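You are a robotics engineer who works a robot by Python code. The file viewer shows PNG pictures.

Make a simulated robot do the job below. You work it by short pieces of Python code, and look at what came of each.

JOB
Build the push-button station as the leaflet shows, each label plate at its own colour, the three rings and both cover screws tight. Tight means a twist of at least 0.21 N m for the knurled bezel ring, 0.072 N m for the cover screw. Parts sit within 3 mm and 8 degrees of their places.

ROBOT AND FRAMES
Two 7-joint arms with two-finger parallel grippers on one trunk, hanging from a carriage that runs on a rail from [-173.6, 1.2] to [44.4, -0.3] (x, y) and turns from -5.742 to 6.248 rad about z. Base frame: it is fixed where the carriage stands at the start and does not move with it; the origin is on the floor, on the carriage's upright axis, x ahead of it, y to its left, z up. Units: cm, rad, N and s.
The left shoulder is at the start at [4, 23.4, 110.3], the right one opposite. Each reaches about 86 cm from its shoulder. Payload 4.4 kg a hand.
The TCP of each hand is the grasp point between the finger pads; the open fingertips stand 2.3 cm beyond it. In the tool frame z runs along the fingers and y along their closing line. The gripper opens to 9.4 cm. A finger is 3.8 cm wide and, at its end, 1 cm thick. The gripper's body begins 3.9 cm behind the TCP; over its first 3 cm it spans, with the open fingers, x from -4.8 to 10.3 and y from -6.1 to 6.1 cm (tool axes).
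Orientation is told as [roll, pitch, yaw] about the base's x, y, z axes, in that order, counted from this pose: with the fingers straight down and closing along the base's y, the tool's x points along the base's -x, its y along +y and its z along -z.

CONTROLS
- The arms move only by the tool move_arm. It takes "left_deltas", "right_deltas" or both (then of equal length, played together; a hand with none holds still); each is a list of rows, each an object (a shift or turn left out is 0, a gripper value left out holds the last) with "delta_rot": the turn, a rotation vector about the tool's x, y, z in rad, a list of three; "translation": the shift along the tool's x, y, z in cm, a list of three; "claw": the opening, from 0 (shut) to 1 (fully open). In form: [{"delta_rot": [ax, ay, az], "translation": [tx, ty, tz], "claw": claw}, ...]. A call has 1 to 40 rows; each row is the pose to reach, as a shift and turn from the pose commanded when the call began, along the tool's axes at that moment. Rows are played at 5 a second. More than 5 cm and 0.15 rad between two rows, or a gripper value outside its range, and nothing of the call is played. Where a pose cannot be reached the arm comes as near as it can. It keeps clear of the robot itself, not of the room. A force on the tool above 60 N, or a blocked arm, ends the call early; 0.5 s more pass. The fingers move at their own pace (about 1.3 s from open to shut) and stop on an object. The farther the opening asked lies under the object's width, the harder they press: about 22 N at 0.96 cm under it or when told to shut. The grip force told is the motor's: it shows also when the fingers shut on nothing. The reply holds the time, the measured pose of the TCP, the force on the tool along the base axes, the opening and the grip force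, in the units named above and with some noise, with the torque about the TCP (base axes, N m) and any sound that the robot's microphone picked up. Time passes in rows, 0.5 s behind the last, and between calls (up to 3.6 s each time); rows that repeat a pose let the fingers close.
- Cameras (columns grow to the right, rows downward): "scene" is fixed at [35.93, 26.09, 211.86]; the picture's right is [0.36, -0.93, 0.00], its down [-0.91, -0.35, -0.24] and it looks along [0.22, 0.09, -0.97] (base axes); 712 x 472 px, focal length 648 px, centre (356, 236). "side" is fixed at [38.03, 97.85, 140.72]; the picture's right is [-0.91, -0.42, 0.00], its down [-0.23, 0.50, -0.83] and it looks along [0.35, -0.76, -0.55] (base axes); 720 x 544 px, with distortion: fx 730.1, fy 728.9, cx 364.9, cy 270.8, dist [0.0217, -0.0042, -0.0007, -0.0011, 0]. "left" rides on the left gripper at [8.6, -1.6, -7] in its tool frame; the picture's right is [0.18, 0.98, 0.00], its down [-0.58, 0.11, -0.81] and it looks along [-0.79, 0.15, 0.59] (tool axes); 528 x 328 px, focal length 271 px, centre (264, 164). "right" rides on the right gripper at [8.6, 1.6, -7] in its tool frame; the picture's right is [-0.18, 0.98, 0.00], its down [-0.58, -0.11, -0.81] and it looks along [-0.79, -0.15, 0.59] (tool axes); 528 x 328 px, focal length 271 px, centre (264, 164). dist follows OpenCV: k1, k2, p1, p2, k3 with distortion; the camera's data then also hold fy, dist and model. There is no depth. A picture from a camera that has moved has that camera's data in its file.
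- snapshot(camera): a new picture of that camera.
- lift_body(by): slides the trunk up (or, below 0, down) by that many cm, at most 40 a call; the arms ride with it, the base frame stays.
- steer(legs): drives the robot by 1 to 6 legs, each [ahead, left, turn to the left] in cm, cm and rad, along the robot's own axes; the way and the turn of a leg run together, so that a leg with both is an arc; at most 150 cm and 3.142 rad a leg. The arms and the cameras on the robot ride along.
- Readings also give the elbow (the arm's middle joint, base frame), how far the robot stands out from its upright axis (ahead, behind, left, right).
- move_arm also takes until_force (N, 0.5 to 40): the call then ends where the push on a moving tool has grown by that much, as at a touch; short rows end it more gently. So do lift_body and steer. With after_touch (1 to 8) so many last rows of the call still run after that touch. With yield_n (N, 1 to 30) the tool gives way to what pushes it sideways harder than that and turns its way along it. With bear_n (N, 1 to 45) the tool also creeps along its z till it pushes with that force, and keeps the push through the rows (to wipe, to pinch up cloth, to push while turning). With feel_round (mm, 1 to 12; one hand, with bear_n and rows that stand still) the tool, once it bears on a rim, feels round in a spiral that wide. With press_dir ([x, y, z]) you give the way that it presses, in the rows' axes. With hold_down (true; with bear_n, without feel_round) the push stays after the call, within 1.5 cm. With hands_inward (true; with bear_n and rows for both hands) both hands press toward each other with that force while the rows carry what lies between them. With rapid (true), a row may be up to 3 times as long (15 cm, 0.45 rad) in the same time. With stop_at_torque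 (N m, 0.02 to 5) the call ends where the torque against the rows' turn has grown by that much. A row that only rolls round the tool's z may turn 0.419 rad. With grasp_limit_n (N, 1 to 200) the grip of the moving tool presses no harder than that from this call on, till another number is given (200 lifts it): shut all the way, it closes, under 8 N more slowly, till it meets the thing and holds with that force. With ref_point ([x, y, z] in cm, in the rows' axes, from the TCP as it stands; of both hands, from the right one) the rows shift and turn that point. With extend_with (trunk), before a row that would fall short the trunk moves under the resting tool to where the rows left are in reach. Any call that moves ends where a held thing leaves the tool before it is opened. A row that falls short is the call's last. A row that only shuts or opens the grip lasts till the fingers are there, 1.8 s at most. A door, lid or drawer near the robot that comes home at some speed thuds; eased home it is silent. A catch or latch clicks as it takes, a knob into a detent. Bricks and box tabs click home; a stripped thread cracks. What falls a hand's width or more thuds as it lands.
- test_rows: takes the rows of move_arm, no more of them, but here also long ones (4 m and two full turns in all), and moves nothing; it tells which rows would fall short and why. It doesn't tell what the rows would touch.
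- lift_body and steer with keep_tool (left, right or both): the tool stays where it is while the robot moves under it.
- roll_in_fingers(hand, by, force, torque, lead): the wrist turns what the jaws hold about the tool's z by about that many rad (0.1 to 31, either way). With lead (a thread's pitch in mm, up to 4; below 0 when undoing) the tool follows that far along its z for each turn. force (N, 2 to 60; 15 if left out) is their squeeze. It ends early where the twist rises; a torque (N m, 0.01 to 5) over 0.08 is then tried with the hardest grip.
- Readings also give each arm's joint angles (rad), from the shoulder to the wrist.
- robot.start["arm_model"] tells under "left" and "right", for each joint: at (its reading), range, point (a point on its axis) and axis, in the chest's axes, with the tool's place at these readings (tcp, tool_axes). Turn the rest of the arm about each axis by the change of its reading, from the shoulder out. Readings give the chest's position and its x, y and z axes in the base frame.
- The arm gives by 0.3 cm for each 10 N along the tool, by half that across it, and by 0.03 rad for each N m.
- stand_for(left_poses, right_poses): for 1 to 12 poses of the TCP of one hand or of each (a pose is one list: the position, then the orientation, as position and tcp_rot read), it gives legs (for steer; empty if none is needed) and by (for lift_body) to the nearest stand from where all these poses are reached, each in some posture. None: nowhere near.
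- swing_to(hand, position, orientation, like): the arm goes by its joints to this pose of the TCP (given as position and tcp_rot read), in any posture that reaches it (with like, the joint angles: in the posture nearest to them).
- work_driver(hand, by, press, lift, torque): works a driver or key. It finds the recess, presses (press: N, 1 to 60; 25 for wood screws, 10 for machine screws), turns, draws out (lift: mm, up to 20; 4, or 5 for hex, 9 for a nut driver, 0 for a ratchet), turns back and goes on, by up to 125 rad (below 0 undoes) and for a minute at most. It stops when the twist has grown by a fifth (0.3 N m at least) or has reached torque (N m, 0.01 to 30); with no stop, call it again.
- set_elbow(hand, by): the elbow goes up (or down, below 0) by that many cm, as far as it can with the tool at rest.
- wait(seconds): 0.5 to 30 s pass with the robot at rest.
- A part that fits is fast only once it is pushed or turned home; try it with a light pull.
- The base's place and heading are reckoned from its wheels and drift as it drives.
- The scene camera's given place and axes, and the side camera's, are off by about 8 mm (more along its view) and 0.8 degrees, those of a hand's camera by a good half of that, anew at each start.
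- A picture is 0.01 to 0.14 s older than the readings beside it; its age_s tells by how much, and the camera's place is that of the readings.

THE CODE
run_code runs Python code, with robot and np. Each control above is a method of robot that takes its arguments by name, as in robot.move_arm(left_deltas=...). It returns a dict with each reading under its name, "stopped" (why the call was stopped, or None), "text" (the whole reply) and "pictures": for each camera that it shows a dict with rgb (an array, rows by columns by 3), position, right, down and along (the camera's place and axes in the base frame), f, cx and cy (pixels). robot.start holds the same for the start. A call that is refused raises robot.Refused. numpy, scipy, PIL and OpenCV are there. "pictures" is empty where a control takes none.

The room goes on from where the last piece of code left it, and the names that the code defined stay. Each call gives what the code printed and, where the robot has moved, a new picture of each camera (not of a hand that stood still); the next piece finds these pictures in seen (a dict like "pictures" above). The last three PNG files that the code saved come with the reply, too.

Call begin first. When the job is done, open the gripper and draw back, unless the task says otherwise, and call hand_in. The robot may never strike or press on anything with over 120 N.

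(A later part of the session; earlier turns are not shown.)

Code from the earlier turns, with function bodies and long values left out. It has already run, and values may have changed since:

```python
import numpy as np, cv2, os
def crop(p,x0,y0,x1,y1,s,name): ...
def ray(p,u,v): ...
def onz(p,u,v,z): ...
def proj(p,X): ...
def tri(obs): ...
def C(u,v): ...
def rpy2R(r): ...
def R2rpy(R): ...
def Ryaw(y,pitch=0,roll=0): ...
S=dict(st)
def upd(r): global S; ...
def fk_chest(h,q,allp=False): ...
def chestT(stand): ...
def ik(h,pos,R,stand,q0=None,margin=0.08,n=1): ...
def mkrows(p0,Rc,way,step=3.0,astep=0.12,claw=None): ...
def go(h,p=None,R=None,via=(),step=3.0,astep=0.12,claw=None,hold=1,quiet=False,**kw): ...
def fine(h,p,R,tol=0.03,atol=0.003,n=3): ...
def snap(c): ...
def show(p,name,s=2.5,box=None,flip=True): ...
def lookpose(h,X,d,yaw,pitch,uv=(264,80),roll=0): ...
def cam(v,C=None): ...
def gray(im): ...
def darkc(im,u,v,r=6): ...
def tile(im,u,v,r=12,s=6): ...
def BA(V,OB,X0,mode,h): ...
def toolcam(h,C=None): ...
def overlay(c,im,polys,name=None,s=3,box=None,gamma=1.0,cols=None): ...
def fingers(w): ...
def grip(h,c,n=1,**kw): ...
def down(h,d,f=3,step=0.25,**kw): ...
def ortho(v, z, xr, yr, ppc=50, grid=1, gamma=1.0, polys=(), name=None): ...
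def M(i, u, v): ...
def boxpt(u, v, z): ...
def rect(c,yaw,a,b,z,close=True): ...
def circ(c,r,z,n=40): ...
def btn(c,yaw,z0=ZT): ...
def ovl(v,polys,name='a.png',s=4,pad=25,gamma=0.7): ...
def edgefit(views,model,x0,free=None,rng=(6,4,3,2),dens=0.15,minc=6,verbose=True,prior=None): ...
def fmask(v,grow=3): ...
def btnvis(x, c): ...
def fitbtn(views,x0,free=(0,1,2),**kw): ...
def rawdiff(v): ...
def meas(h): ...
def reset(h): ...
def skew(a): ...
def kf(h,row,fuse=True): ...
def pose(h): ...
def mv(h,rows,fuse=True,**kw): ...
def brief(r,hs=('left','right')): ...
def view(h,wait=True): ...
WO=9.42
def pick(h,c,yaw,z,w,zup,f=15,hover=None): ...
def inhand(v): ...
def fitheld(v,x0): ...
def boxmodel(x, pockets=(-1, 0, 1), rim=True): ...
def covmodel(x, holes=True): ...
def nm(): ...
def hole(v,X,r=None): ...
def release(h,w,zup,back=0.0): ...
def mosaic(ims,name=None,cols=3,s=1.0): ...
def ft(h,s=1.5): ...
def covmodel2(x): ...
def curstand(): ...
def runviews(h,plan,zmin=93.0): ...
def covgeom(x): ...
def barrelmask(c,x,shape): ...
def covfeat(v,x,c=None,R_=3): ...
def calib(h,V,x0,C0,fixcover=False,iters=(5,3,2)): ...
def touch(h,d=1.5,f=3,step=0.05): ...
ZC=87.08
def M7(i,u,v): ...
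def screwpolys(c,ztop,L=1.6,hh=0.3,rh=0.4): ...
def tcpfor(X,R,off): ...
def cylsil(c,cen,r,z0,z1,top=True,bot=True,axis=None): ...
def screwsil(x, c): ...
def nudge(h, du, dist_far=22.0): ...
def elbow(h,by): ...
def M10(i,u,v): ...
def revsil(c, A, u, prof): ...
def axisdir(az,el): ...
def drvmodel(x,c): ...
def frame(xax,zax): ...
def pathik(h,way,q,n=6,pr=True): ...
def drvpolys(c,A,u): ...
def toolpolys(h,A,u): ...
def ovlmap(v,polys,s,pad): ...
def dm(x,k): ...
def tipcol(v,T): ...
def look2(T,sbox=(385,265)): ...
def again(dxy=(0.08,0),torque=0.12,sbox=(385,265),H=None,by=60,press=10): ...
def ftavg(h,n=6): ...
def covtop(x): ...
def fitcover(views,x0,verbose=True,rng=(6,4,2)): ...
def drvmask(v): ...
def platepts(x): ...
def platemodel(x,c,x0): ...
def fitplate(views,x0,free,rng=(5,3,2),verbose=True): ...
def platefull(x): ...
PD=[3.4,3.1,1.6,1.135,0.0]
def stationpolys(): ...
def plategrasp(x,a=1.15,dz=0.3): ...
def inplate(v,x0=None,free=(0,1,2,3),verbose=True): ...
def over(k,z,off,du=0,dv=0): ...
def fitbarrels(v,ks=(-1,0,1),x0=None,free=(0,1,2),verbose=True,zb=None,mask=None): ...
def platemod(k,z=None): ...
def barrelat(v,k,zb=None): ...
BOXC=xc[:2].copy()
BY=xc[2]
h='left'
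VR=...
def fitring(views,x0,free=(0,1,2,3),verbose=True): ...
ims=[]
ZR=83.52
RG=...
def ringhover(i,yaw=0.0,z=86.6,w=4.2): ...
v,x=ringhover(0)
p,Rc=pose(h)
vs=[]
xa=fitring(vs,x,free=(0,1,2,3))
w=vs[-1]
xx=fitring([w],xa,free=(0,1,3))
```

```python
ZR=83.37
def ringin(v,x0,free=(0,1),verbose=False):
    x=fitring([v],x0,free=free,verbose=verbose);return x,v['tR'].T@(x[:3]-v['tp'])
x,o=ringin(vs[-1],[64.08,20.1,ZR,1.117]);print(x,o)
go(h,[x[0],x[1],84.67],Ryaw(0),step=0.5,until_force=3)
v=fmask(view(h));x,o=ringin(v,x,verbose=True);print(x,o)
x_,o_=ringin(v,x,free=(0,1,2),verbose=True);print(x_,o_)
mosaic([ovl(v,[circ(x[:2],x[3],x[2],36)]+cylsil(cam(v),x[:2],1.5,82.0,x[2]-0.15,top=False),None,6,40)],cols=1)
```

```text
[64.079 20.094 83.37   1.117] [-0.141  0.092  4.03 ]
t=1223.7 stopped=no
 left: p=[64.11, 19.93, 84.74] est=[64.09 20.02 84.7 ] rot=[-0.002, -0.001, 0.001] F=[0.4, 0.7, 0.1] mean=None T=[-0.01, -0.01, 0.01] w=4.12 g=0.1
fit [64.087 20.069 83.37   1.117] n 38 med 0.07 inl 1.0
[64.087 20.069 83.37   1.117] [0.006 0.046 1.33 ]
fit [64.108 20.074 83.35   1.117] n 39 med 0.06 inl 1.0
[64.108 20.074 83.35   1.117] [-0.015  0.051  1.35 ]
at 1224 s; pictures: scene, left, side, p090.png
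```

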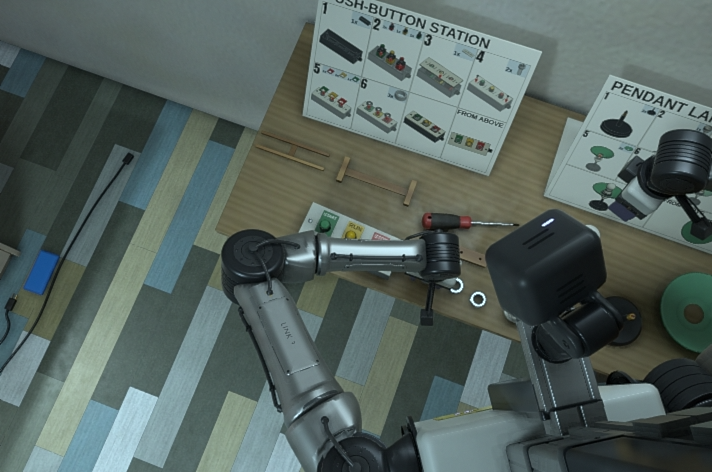

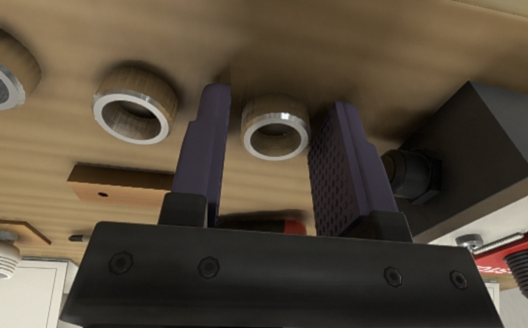

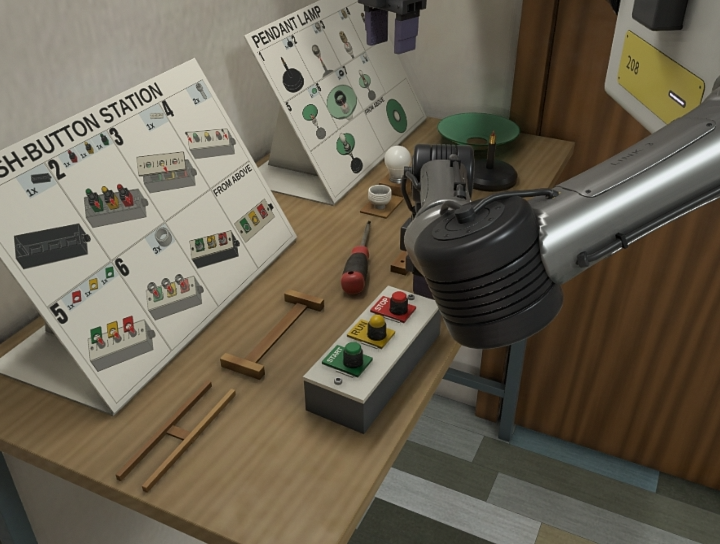

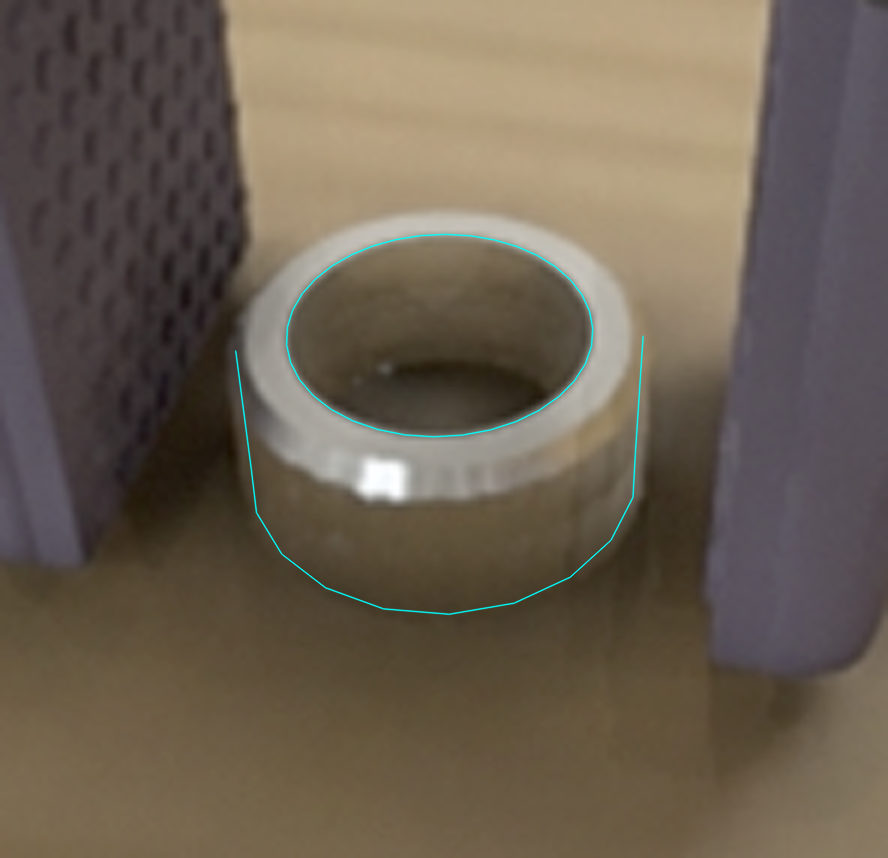

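```python
r=mv(h,[{'claw':0}]*2,grasp_limit_n=15);brief(r,(h,))
p,Rc=pose(h)
go(h,p+[0,0,2],Rc,step=0.7)
v=fmask(view(h));vr0=v
def ringhand(v,z=1.33,free=(0,1)):
    w=inhand(v);w['mask']=None;x=fitring([w],[0,0,-z,1.117],free=free,verbose=True);return np.array([-x[0],x[1],-x[2]])
o=ringhand(v);print(o,ringhand(v,free=(0,1,2)))
ro=np.array([o[0],o[1],2.7])
R=Ryaw(BY)
T=tcpfor(boxpt(0,0,ZC+2.5+0.6),R,ro);print(T)
go(h,[T[0],T[1],95],R,via=[([p[0],p[1],95],Rc)],step=2.5,quiet=True)
go(h,T,R,step=1.0)
v=fmask(view(h))
cc,pl=barrelat(v,0,zb=ZC+0.3);p,Rc=pose(h);print('barrel',cc,'ring',p+Rc@ro)
xc,mc=fitcover([fmask(dict(v))],[*BOXC,BY])
t=ovl(v,pl+[circ(cc,1.1,ZC+2.0,24)],None,7,45)
mosaic([t],cols=1)
```

```text
t=1226.0 stopped=no
 left: p=[64.1, 19.93, 84.74] est=[64.09 20.02 84.7 ] rot=[-0.002, -0.001, 0.001] F=[-0.1, 0.5, -0.6] mean=[0.06, -0.06, 0.23] T=[0.0, 0.01, 0.0] w=3.03 g=12.2
t=1226.9 stopped=no
 left: p=[64.04, 19.99, 86.56] est=[64.08 20.01 86.66] rot=[-0.002, -0.001, 0.001] F=[0.6, 0.4, -0.1] mean=None T=[0.01, 0.02, 0.02] w=3.03 g=12.5
fit [-0.018 -0.006 -1.33   1.117] n 20 med 0.05 inl 1.0
fit [-0.041 -0.009 -1.311  1.117] n 21 med 0.03 inl 1.0
[ 0.018 -0.006  1.33 ] [ 0.041 -0.009  1.311]
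[65.109 36.869 92.88 ]
t=1231.3 stopped=no
 left: p=[65.0, 36.81, 92.94] est=[65.08 36.85 92.9 ] rot=[0.001, -0.001, -0.067] F=[0.2, 0.7, 0.1] mean=None T=[0.01, 0.02, 0.0] w=3.03 g=12.2
fit [65.05  36.985 -0.071  1.129] n 35 med 0.11 inl 1.0
barrel [65.05  36.985] ring [65.06  36.848 90.198]
fit [65.016 36.89  -0.077] n 112 med 0.24 inl 0.75
at 1232 s; pictures: scene, left, side, p091.png
```

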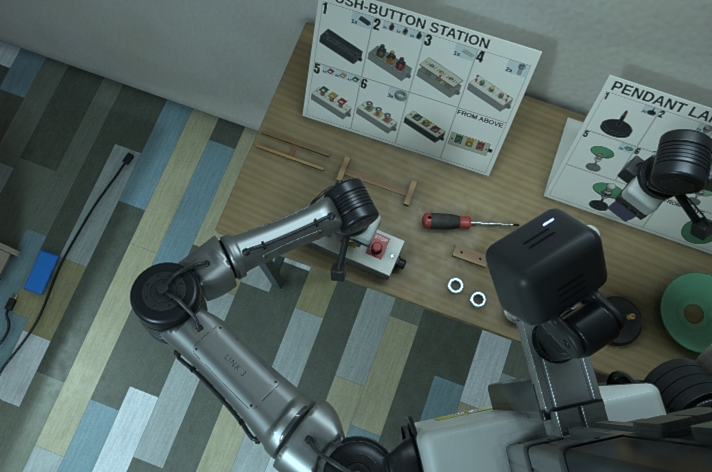

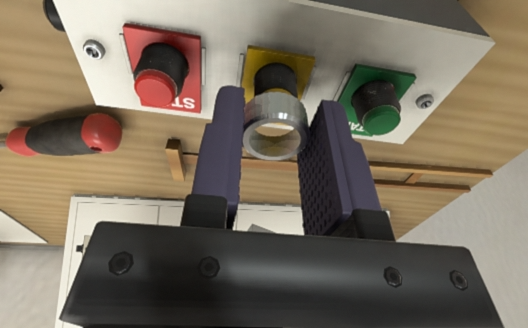

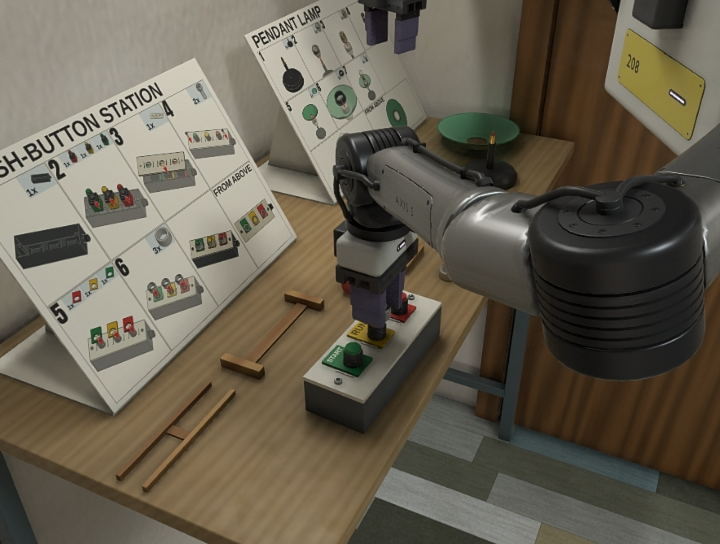

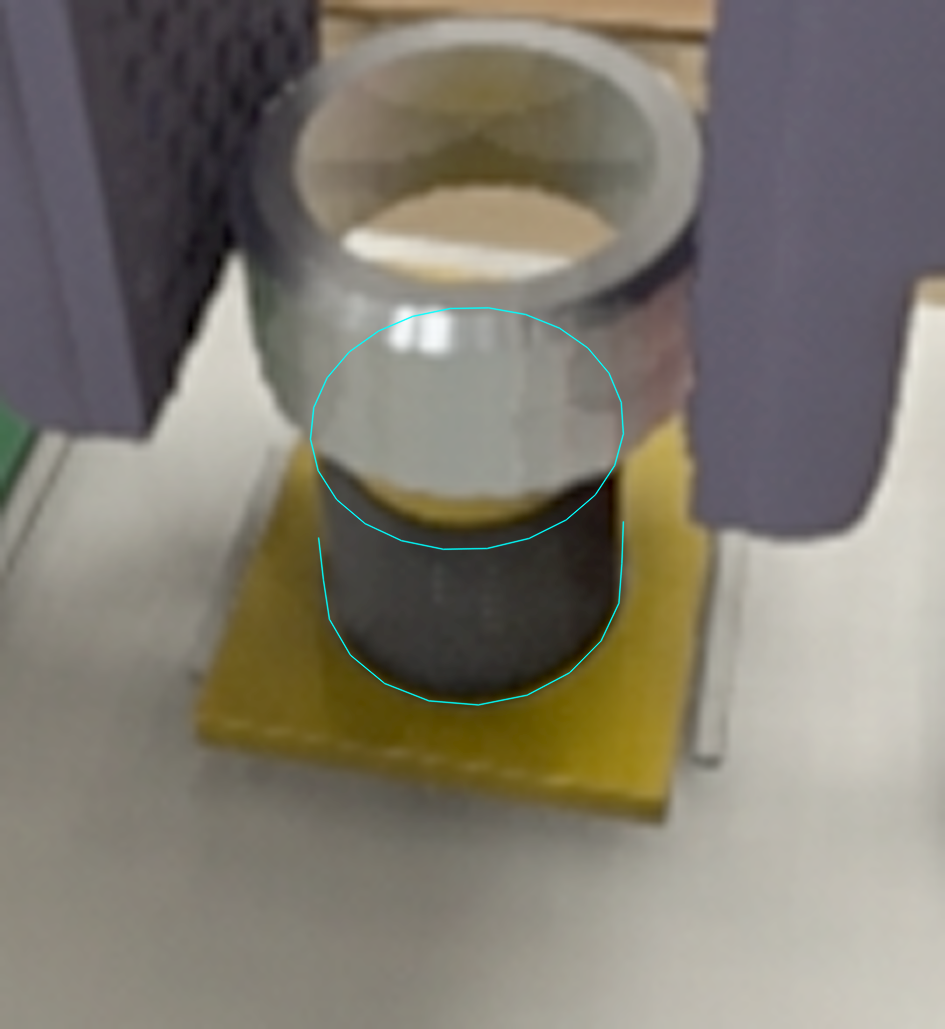

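```python
T=tcpfor([cc[0]-0.01,cc[1]-0.01,ZC+2.0+0.25],R,ro)
go(h,T,R,step=0.3,until_force=2)
v=fmask(view(h))
cc,pl=barrelat(v,0,zb=ZC+0.3);p,Rc=pose(h);print('barrel',cc,'ring',p+Rc@ro)
t=ovl(v,pl,None,8,45)
mosaic([t],cols=1)
```

```text
t=1232.9 stopped=no
 left: p=[65.09, 36.87, 91.96] est=[65.07 36.96 92.01] rot=[0.001, -0.001, -0.067] F=[0.1, -1.0, -1.1] mean=None T=[-0.03, 0.02, 0.02] w=3.03 g=12.6
fit [65.101 37.011 -0.071  1.129] n 33 med 0.11 inl 0.88
barrel [65.101 37.011] ring [65.048 36.951 89.314]
at 1233 s; pictures: scene, left, side, p092.png
```

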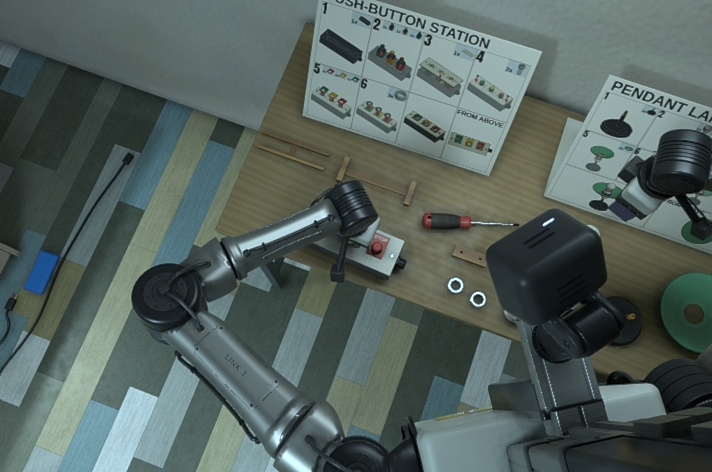

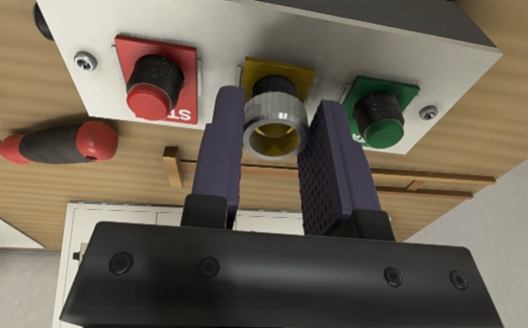

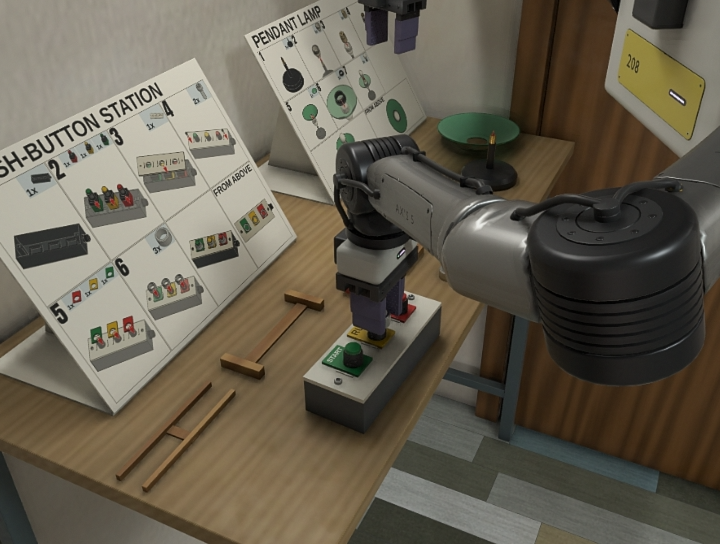

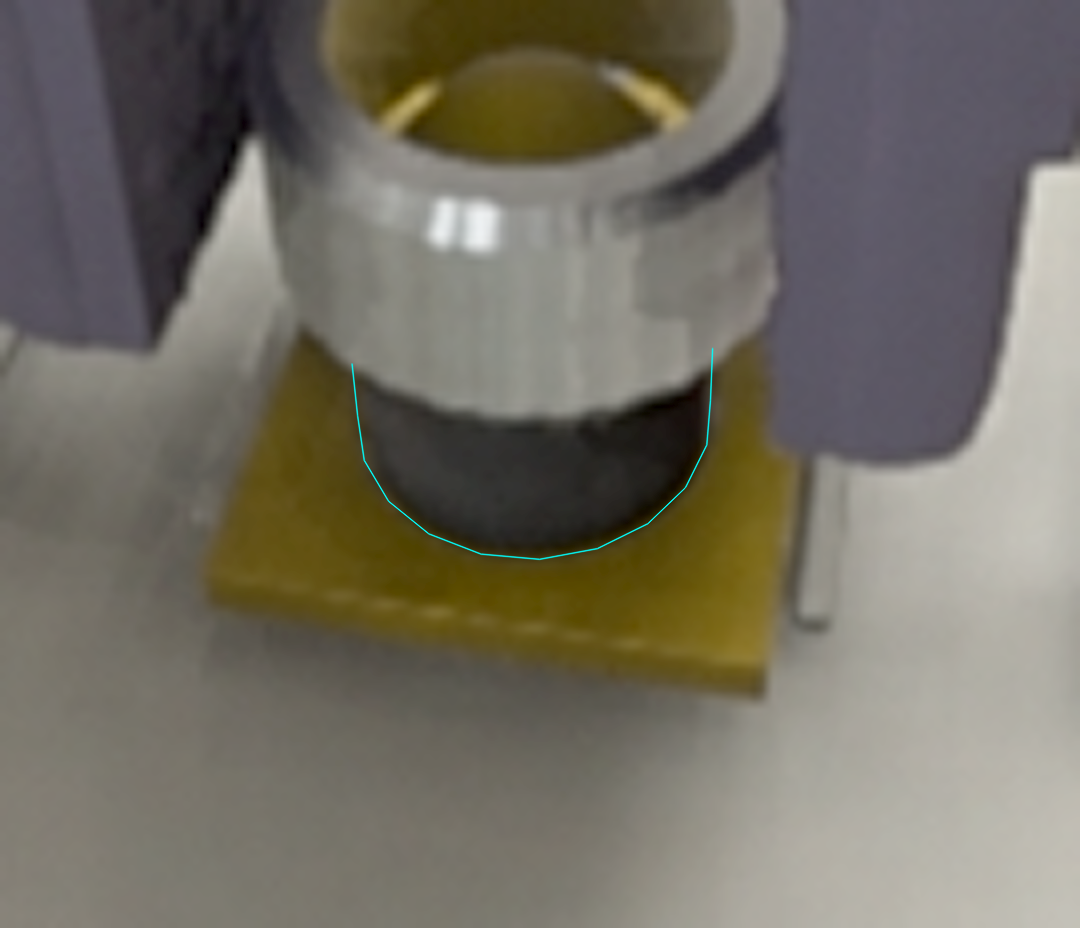

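```python
p,Rc=pose(h)
q=p+[0.03,0.04,0]
r=go(h,[q[0],q[1],90.0],Rc,via=[([q[0],q[1],p[2]-0.12],Rc)],step=0.12,until_force=2.5,hold=0)
v=fmask(view(h));p,Rc=pose(h);print('ring bottom over cover',p[2]-2.7-ZC,ftavg(h,2))
print(ringhand(v))
t=ovl(v,[[[*cc,ZC]],[[*cc,ZC+3]]],None,8,45)
mosaic([t],cols=1)
```

```text
t=1236.6 stopped=stopped in row 14 (left hand): the force on the tool changed by as muc
 left: p=[65.04, 37.09, 90.75] est=[65.08 36.98 90.75] rot=[0.001, -0.003, -0.067] F=[0.0, -0.4, 0.6] mean=None T=[0.01, -0.02, 0.01] w=3.03 g=12.2
  * stopped in row 14 (left hand): the force on the tool changed by as much as was asked; the commanded pose now lies on the row's line, as far along as the tool got
ring bottom over cover 0.9684997187405173 (array([-0.245, -0.25 , -0.055]), array([-0.005, -0.005, -0.01 ]))
fit [-0.013  0.002 -1.33   1.117] n 33 med 0.09 inl 1.0
[0.013 0.002 1.33 ]
at 1238 s; pictures: scene, left, side, p093.png
```

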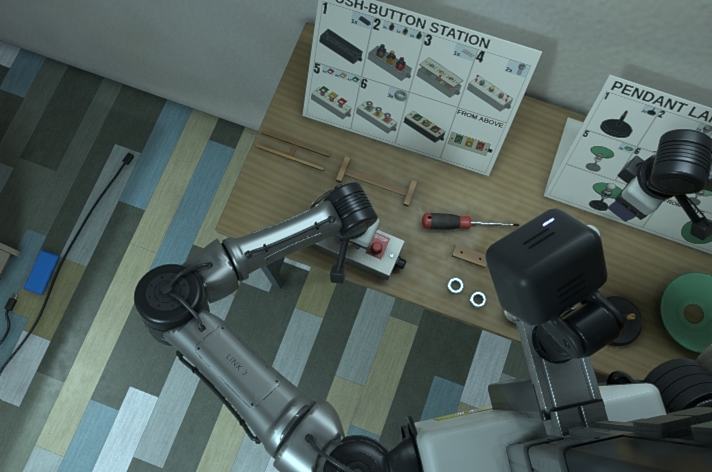

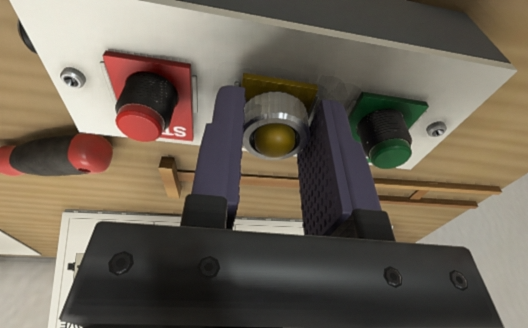

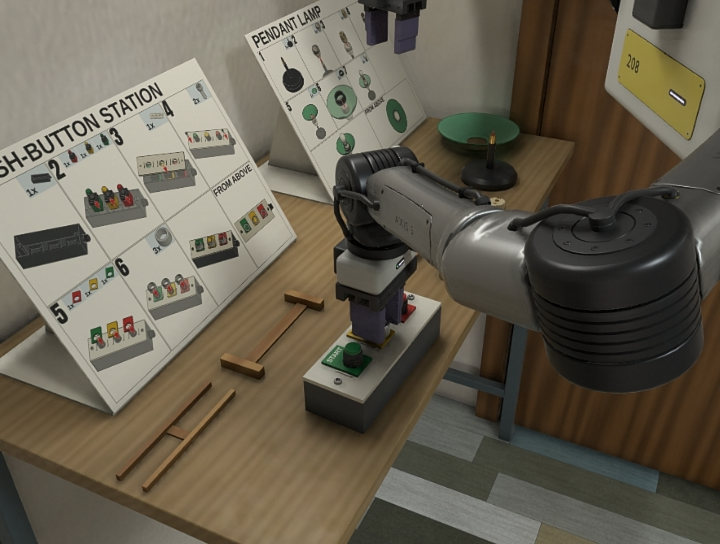

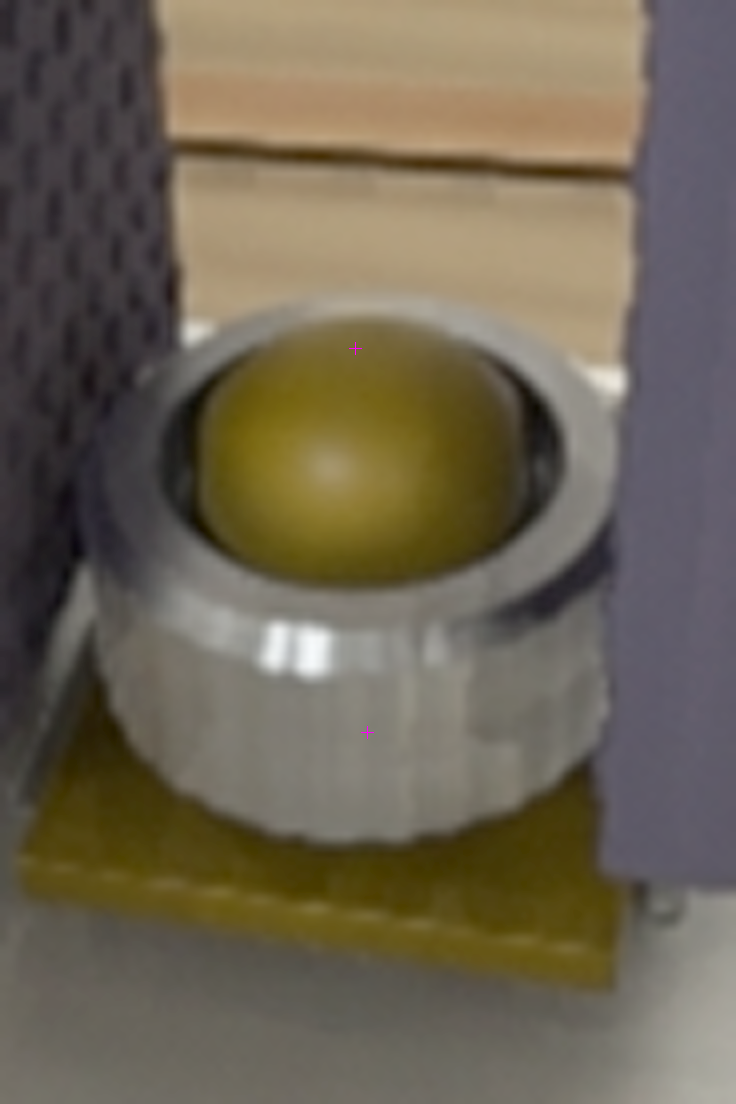

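```python
def twist(h,a,step=0.15,**kw):
    n=int(np.ceil(abs(a)/step));rows=[{'delta_rot':[0,0,float(a*(i+1)/n)]} for i in range(n)]
    r=mv(h,rows+[rows[-1]],**kw);brief(r,(h,));return r
z0=pose(h)[0][2]
r=twist(h,2.6,step=0.14,bear_n=4,stop_at_torque=0.12)
print(r['text'])
print(S[h+'_joint angles'],ftavg(h,3))
v=fmask(view(h));print(ringhand(v,free=(0,1,2)))
show(v,nm(),3)
```

```text
t=1242.4 stopped=no
 left: p=[65.05, 37.04, 90.71] est=[65.05 37.04 90.71] rot=[0.001, -0.004, -2.674] F=[-1.5, -0.4, 3.8] mean=None T=[0.03, 0.02, 0.02] w=3.03 g=12.2
t: 1242.4
left_position: [65.05, 37.04, 90.71]
left_tcp_rot: [0.001, -0.004, -2.674]
left_wrist_force: [-1.5, -0.4, 3.8]
left_ft_torque: [0.03, 0.02, 0.02]
left_gripper_width: 3.03
left_grasp_force: 12.2
left_joint angles: [1.473, 0.709, -1.834, 1.988, 1.368, -1.306, -1.909]
left_elbow: [40.42, 56.35, 116.13]
right_position: [82.85, -6.91, 109.09]
right_tcp_rot: [0.0, -0.006, 1.203]
right_wrist_force: [1.7, -0.1, -0.7]
right_ft_torque: [-0.01, -0.02, 0.01]
right_gripper_width: 5.0
right_grasp_force: 0.0
right_joint angles: [2.203, 1.192, -2.112, 2.311, 1.77, -1.461, 0.396]
right_elbow: [80.75, -39.36, 128.11]
left joints allow a turn about the tool's z of: [1.047, -5.236]
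trunk travel left (down, up): [-49.6, 27.4]
robot x, y, heading: [35.1, 0.05, 0.554]
stands out: [56.7, 9.4, 52.9, 64.8]
chest position: [35.37, -0.28, 119.8]
chest axes: [[0.852, 0.5236, 0.0001], [-0.5236, 0.852, 0.0001], [0.0, -0.0002, 1.0]]
[1.473, 0.709, -1.834, 1.988, 1.368, -1.306, -1.909] (array([-0.907,  0.15 ,  3.3  ]), array([0.007, 0.013, 0.007]))
fit [-0.006 -0.002 -1.334  1.117] n 33 med 0.11 inl 0.88
[ 0.006 -0.002  1.334]
at 1244 s; pictures: scene, left, side, p094.png
```

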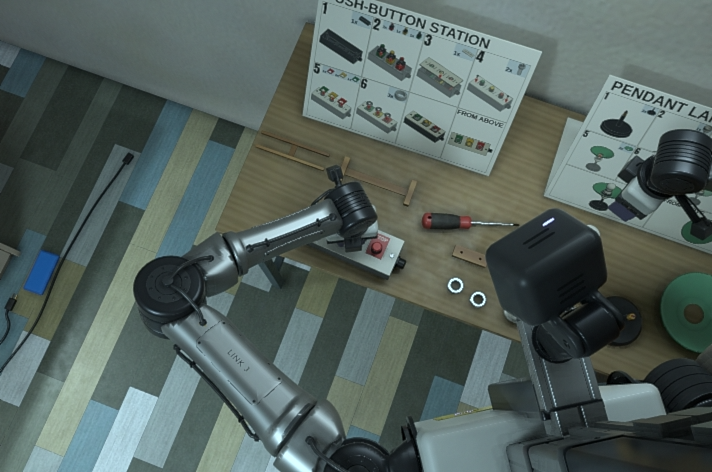

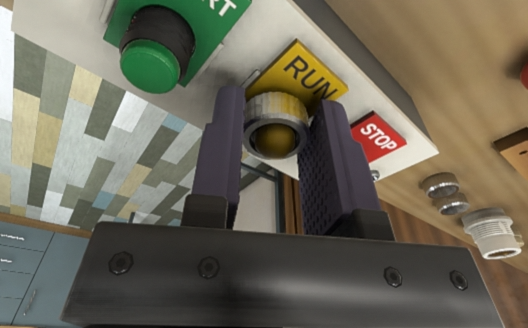

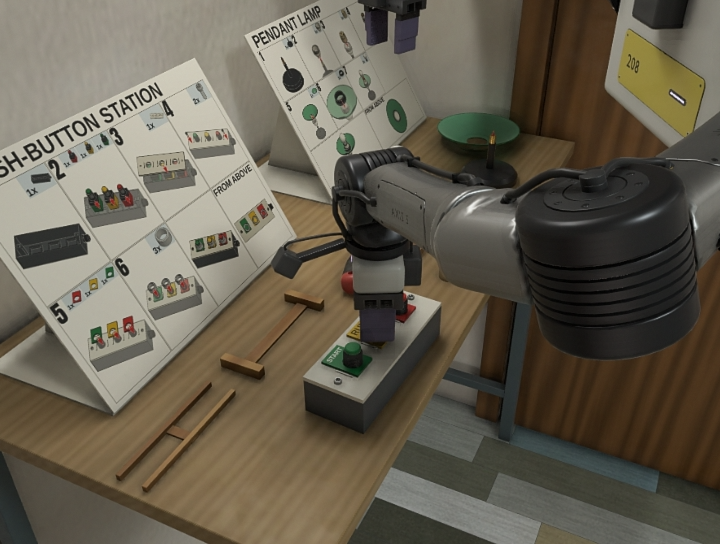

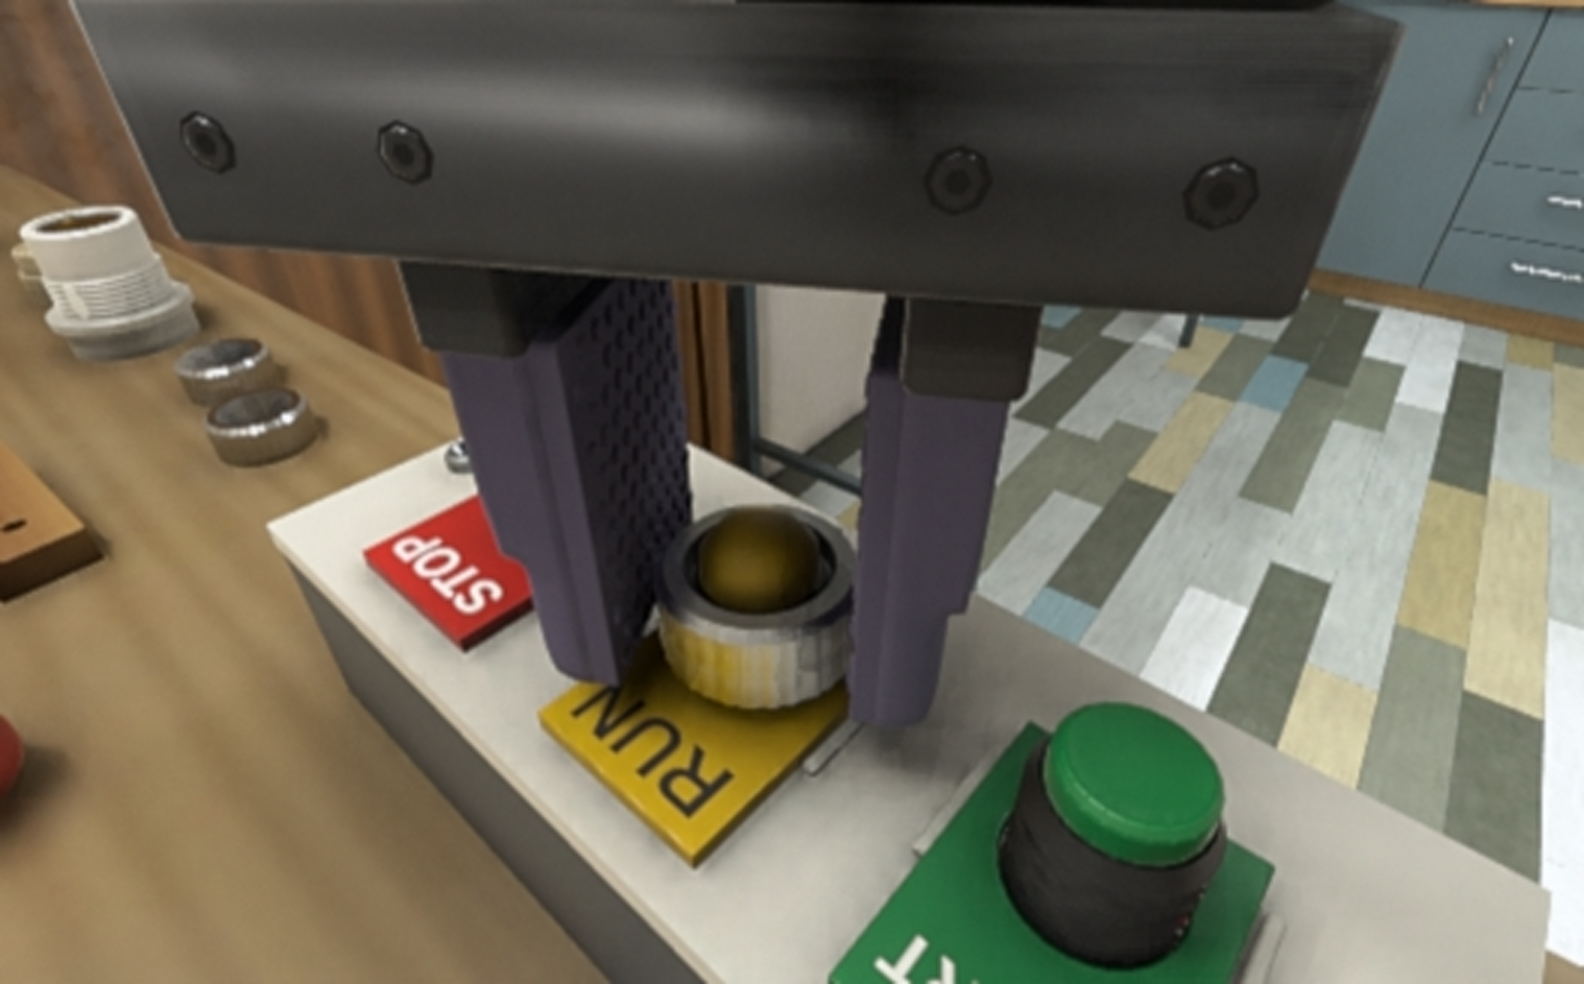

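```python
def curyaw(h):
    y=R2rpy(pose(h)[1])[2]
    q7=S[h+'_joint angles'][6]
    return y+2*np.pi*np.round(((q7-0.7)-y)/(2*np.pi))
def rollto(h,yaw,step=0.35):
    a=curyaw(h)-yaw
    n=max(1,int(np.ceil(abs(a)/step)));rows=[{'delta_rot':[0,0,float(a*(i+1)/n)]} for i in range(n)]
    return mv(h,rows+[rows[-1]])
def ringtool(v,z=1.33):
    w=inhand(v);w['mask']=None
    def model(x,k): return [circ(x[:2],x[3],x[2],36)[7:30]]   # near arc and sides (the lens hides the far arc)
    def model(x,k): return [[[x[0]+x[3]*np.cos(t),x[1]+x[3]*np.sin(t),x[2]] for t in np.linspace(1.0,2*np.pi-1.0,30)]]
    x=edgefit([w],model,np.array([0,0,-z,1.117]),free=[0,1,2],rng=(4,2.5,2),dens=0.1,minc=15,verbose=False)
    return np.array([-x[0],x[1],-x[2]]),ovl(w,model(x,0),None,5,22)
def opengrip(h,w=3.9):
    return mv(h,[{'claw':w/WO}]*2)
opengrip(h);reset(h)
v=view(h);o,t0=ringtool(v);print('after opening',o,pose(h)[0],curyaw(h))
rollto(h,1.5);print(S[h+'_joint angles'],curyaw(h),pose(h)[0])
v=view(h);o,t1=ringtool(v);print('after roll back',o)
mosaic([t0,t1],cols=2)
```

```text
after opening [-0.035 -0.003  1.157] [65.1  37.   90.38] -2.675
[1.203, 0.728, -1.497, 1.99, 1.25, -1.525, 2.208] 1.5000036797080694 [65.1  37.   90.38]
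after roll back [ 0.008 -0.031  1.183]
at 1249 s; pictures: scene, left, side, p095.png
```

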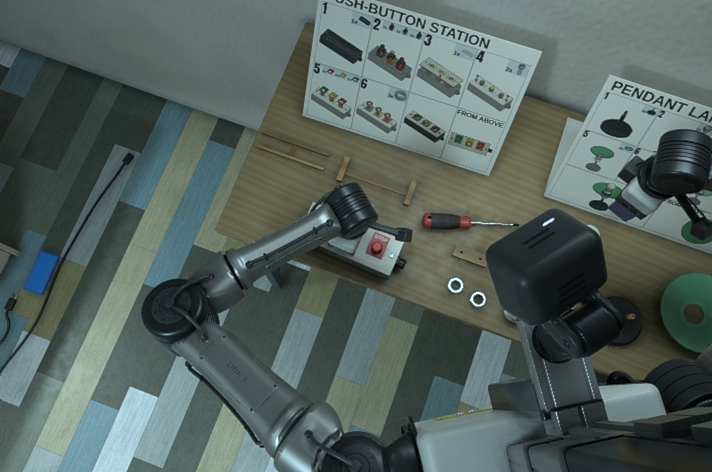

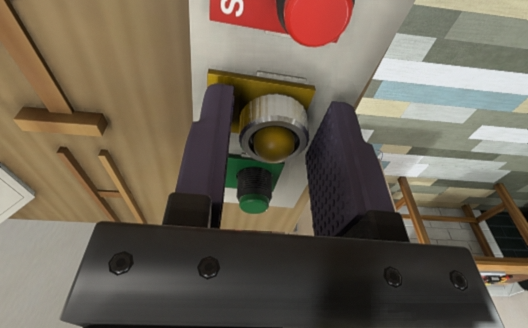

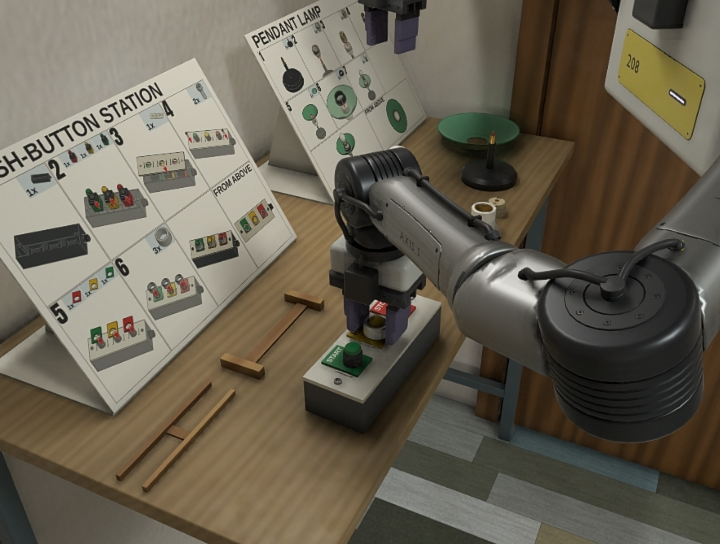

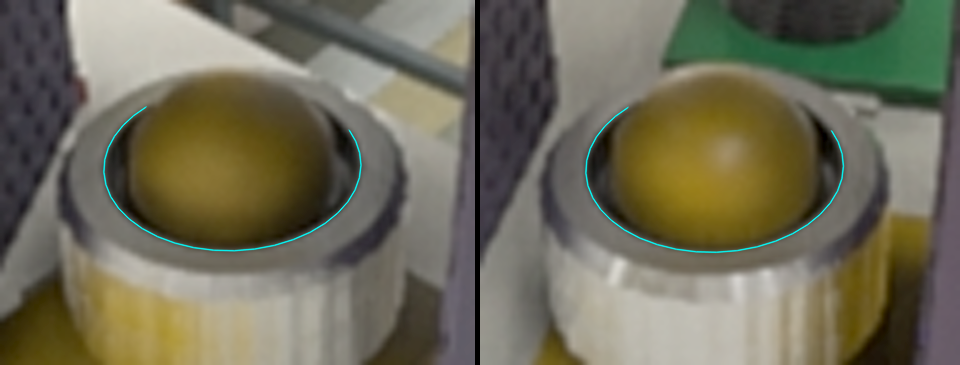

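```python
def recentre(h,o,zt=1.35,tol=0.06):
    d=np.array([o[0],o[1],o[2]-zt])
    if np.abs(d[:2]).max()<tol and abs(d[2])<0.08: return
    if np.abs(d[:2]).max()<tol: d[:2]=0
    up=d+[0,0,-0.35]
    mv(h,[{'translation':[float(a) for a in up]}]*2+[{'translation':[float(a) for a in d]}]*2)
LOG=[]
def stroke(h,a=4.2,y0=1.5,bear=4,stop=0.12,f=15,first=False,step=0.16):
    if not first:
        opengrip(h);reset(h);rollto(h,y0)
    v=view(h);o,t=ringtool(v,1.25)
    if np.abs(o[:2]).max()>0.3 or not 0.9<o[2]<1.7: print('odd',o);return None
    recentre(h,o)
    v=view(h);o2,t=ringtool(v);za=pose(h)[0][2]-o2[2]-ZC
    mv(h,[{'claw':0}]*2,grasp_limit_n=f)
    ya=curyaw(h)
    r=twist(h,a,step=step,bear_n=bear,stop_at_torque=stop)
    reset(h);yb=curyaw(h)
    v=view(h);o3,t=ringtool(v);zb=pose(h)[0][2]-o3[2]-ZC
    print('off',o.round(2),o2.round(2),o3.round(2),'top over cover',round(za,2),round(zb,2),'turned',round(ya-yb,2),r['stopped'])
    LOG.append((za,zb,ya-yb));return r
r=stroke(h,first=True)
r=stroke(h)
```

```text
t=1258.7 stopped=no
 left: p=[65.16, 37.03, 90.56] est=[65.16 37.03 90.56] rot=[0.006, -0.001, -2.7] F=[-1.4, -0.4, 5.4] mean=None T=[-0.02, 0.02, 0.06] w=3.03 g=12.6
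off [ 0.   -0.03  1.19] [ 0.03 -0.04  1.33] [0.02 0.   1.32] top over cover 2.13 2.16 turned 4.2 None
t=1273.0 stopped=no
 left: p=[65.03, 36.93, 90.55] est=[65.03 36.93 90.55] rot=[0.007, 0.0, -2.7] F=[-1.1, -0.9, 6.0] mean=None T=[0.0, 0.03, 0.0] w=3.0 g=12.9
off [-0.    0.06  1.18] [-0.01  0.06  1.42] [ 0.02 -0.    1.35] top over cover 2.25 2.12 turned 4.2 None
at 1274 s; pictures: scene, left, side
```

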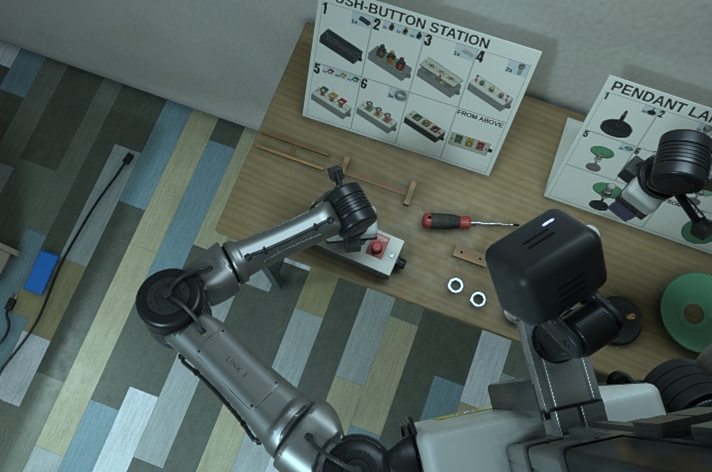

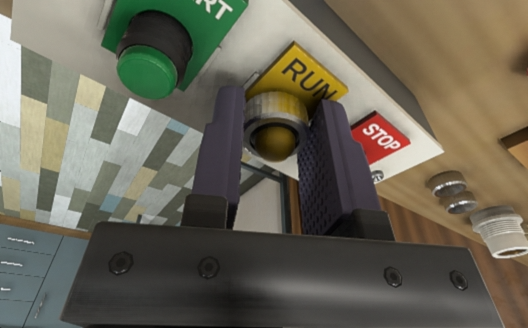

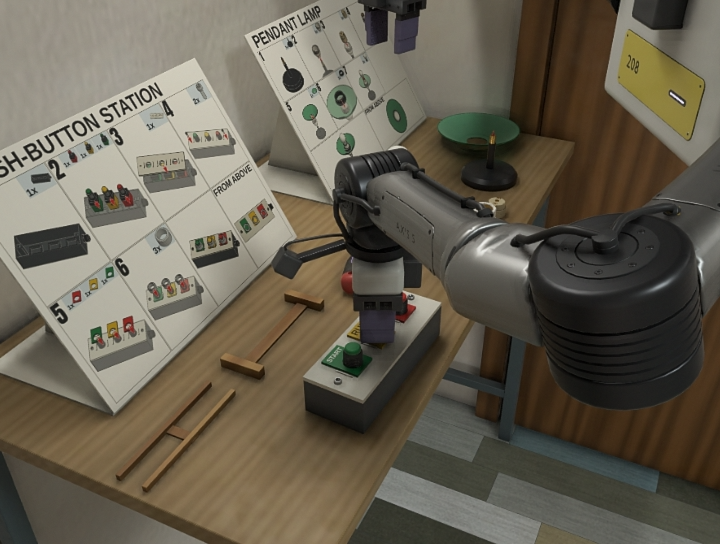

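```python
def ringgap(v,k,verbose=False):
    # height of the ring's top over the plate's top, both from the same picture
    o,t=ringtool(v);w=fmask(dict(v));c=cam(w)
    m=np.zeros(w['mask'].shape,np.uint8);ctr=v['tp']+v['tR']@o
    for kk in(-1,0,1):
        cc=ctr[:2]+(boxpt(0,5.6*(kk-k),0)[:2]-BOXC);pts=np.array(circ(cc,1.65,ZC+0.3,16)+circ(cc,1.6,ZC+2.6,16))
        cv2.fillConvexPoly(m,cv2.convexHull(np.round(proj(c,pts)).astype(np.int32)),1)
    w['mask']=w['mask']|(m>0)
    x0=np.array([ctr[0],ctr[1],ZC+0.3,BY])
    def model(x,_):
        out=[]
        for kk in(-1,0,1):
            cen=x[:2]+5.6*(kk-k)*np.array([-np.sin(x[3]),np.cos(x[3])])
            xp=np.array([*cen,x[2],x[3],0,0,*PD[:4],0.28]);xp0=xp.copy();xp0[:2]=x0[:2]+5.6*(kk-k)*np.array([-np.sin(BY),np.cos(BY)]);xp0[2:4]=x0[2:4]
            out+=platemodel(xp,c,xp0)[:4]
        return out
    x=edgefit([w],model,x0,rng=(5,3,2),dens=0.12,minc=15,verbose=verbose)
    return ctr[2]-x[2],x,ovl(w,model(x,0),None,4,10)
v=view(h);g,x,t0=ringgap(v,0,True);print('top over plate',g,x)
r=stroke(h);v=view(h);g,x,t1=ringgap(v,0);print('top over plate',g,x)
r=stroke(h);v=view(h);g,x,t2=ringgap(v,0);print('top over plate',g,x)
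mosaic([t0,t2],cols=2);print(S['left_elbow'],S['left_joint angles'])
```

```text
fit [65.004 36.863 87.369 -0.073] n 137 med 0.16 inl 0.97
top over plate 1.8298146126110026 [65.004 36.863 87.369 -0.073]
t=1287.8 stopped=no
 left: p=[65.09, 36.95, 90.4] est=[65.09 36.95 90.4 ] rot=[0.001, -0.001, -2.692] F=[-0.5, 0.1, 2.6] mean=None T=[0.02, 0.02, 0.01] w=3.02 g=12.1
off [ 0.03 -0.01  1.2 ] [ 0.07 -0.03  1.31] [0.05 0.   1.33] top over cover 2.31 1.99 turned 4.2 None
top over plate 1.7259713211781502 [65.091 36.917 87.347 -0.067]
t=1301.8 stopped=no
 left: p=[65.09, 37.1, 90.25] est=[65.09 37.1  90.25] rot=[0.004, 0.0, -2.699] F=[-0.7, -1.3, 3.7] mean=None T=[-0.03, 0.02, 0.06] w=3.02 g=13.8
off [-0.02  0.02  1.22] [-0.    0.03  1.32] [-0.22  0.05  1.54] top over cover 2.12 1.63 turned 4.2 None
top over plate 1.3956848998234648 [65.039 37.038 87.313 -0.074]
[38.79, 55.68, 110.05] [1.23, 0.731, -1.538, 1.984, 1.262, -1.491, -1.988]
at 1303 s; pictures: scene, side, p096.png
```

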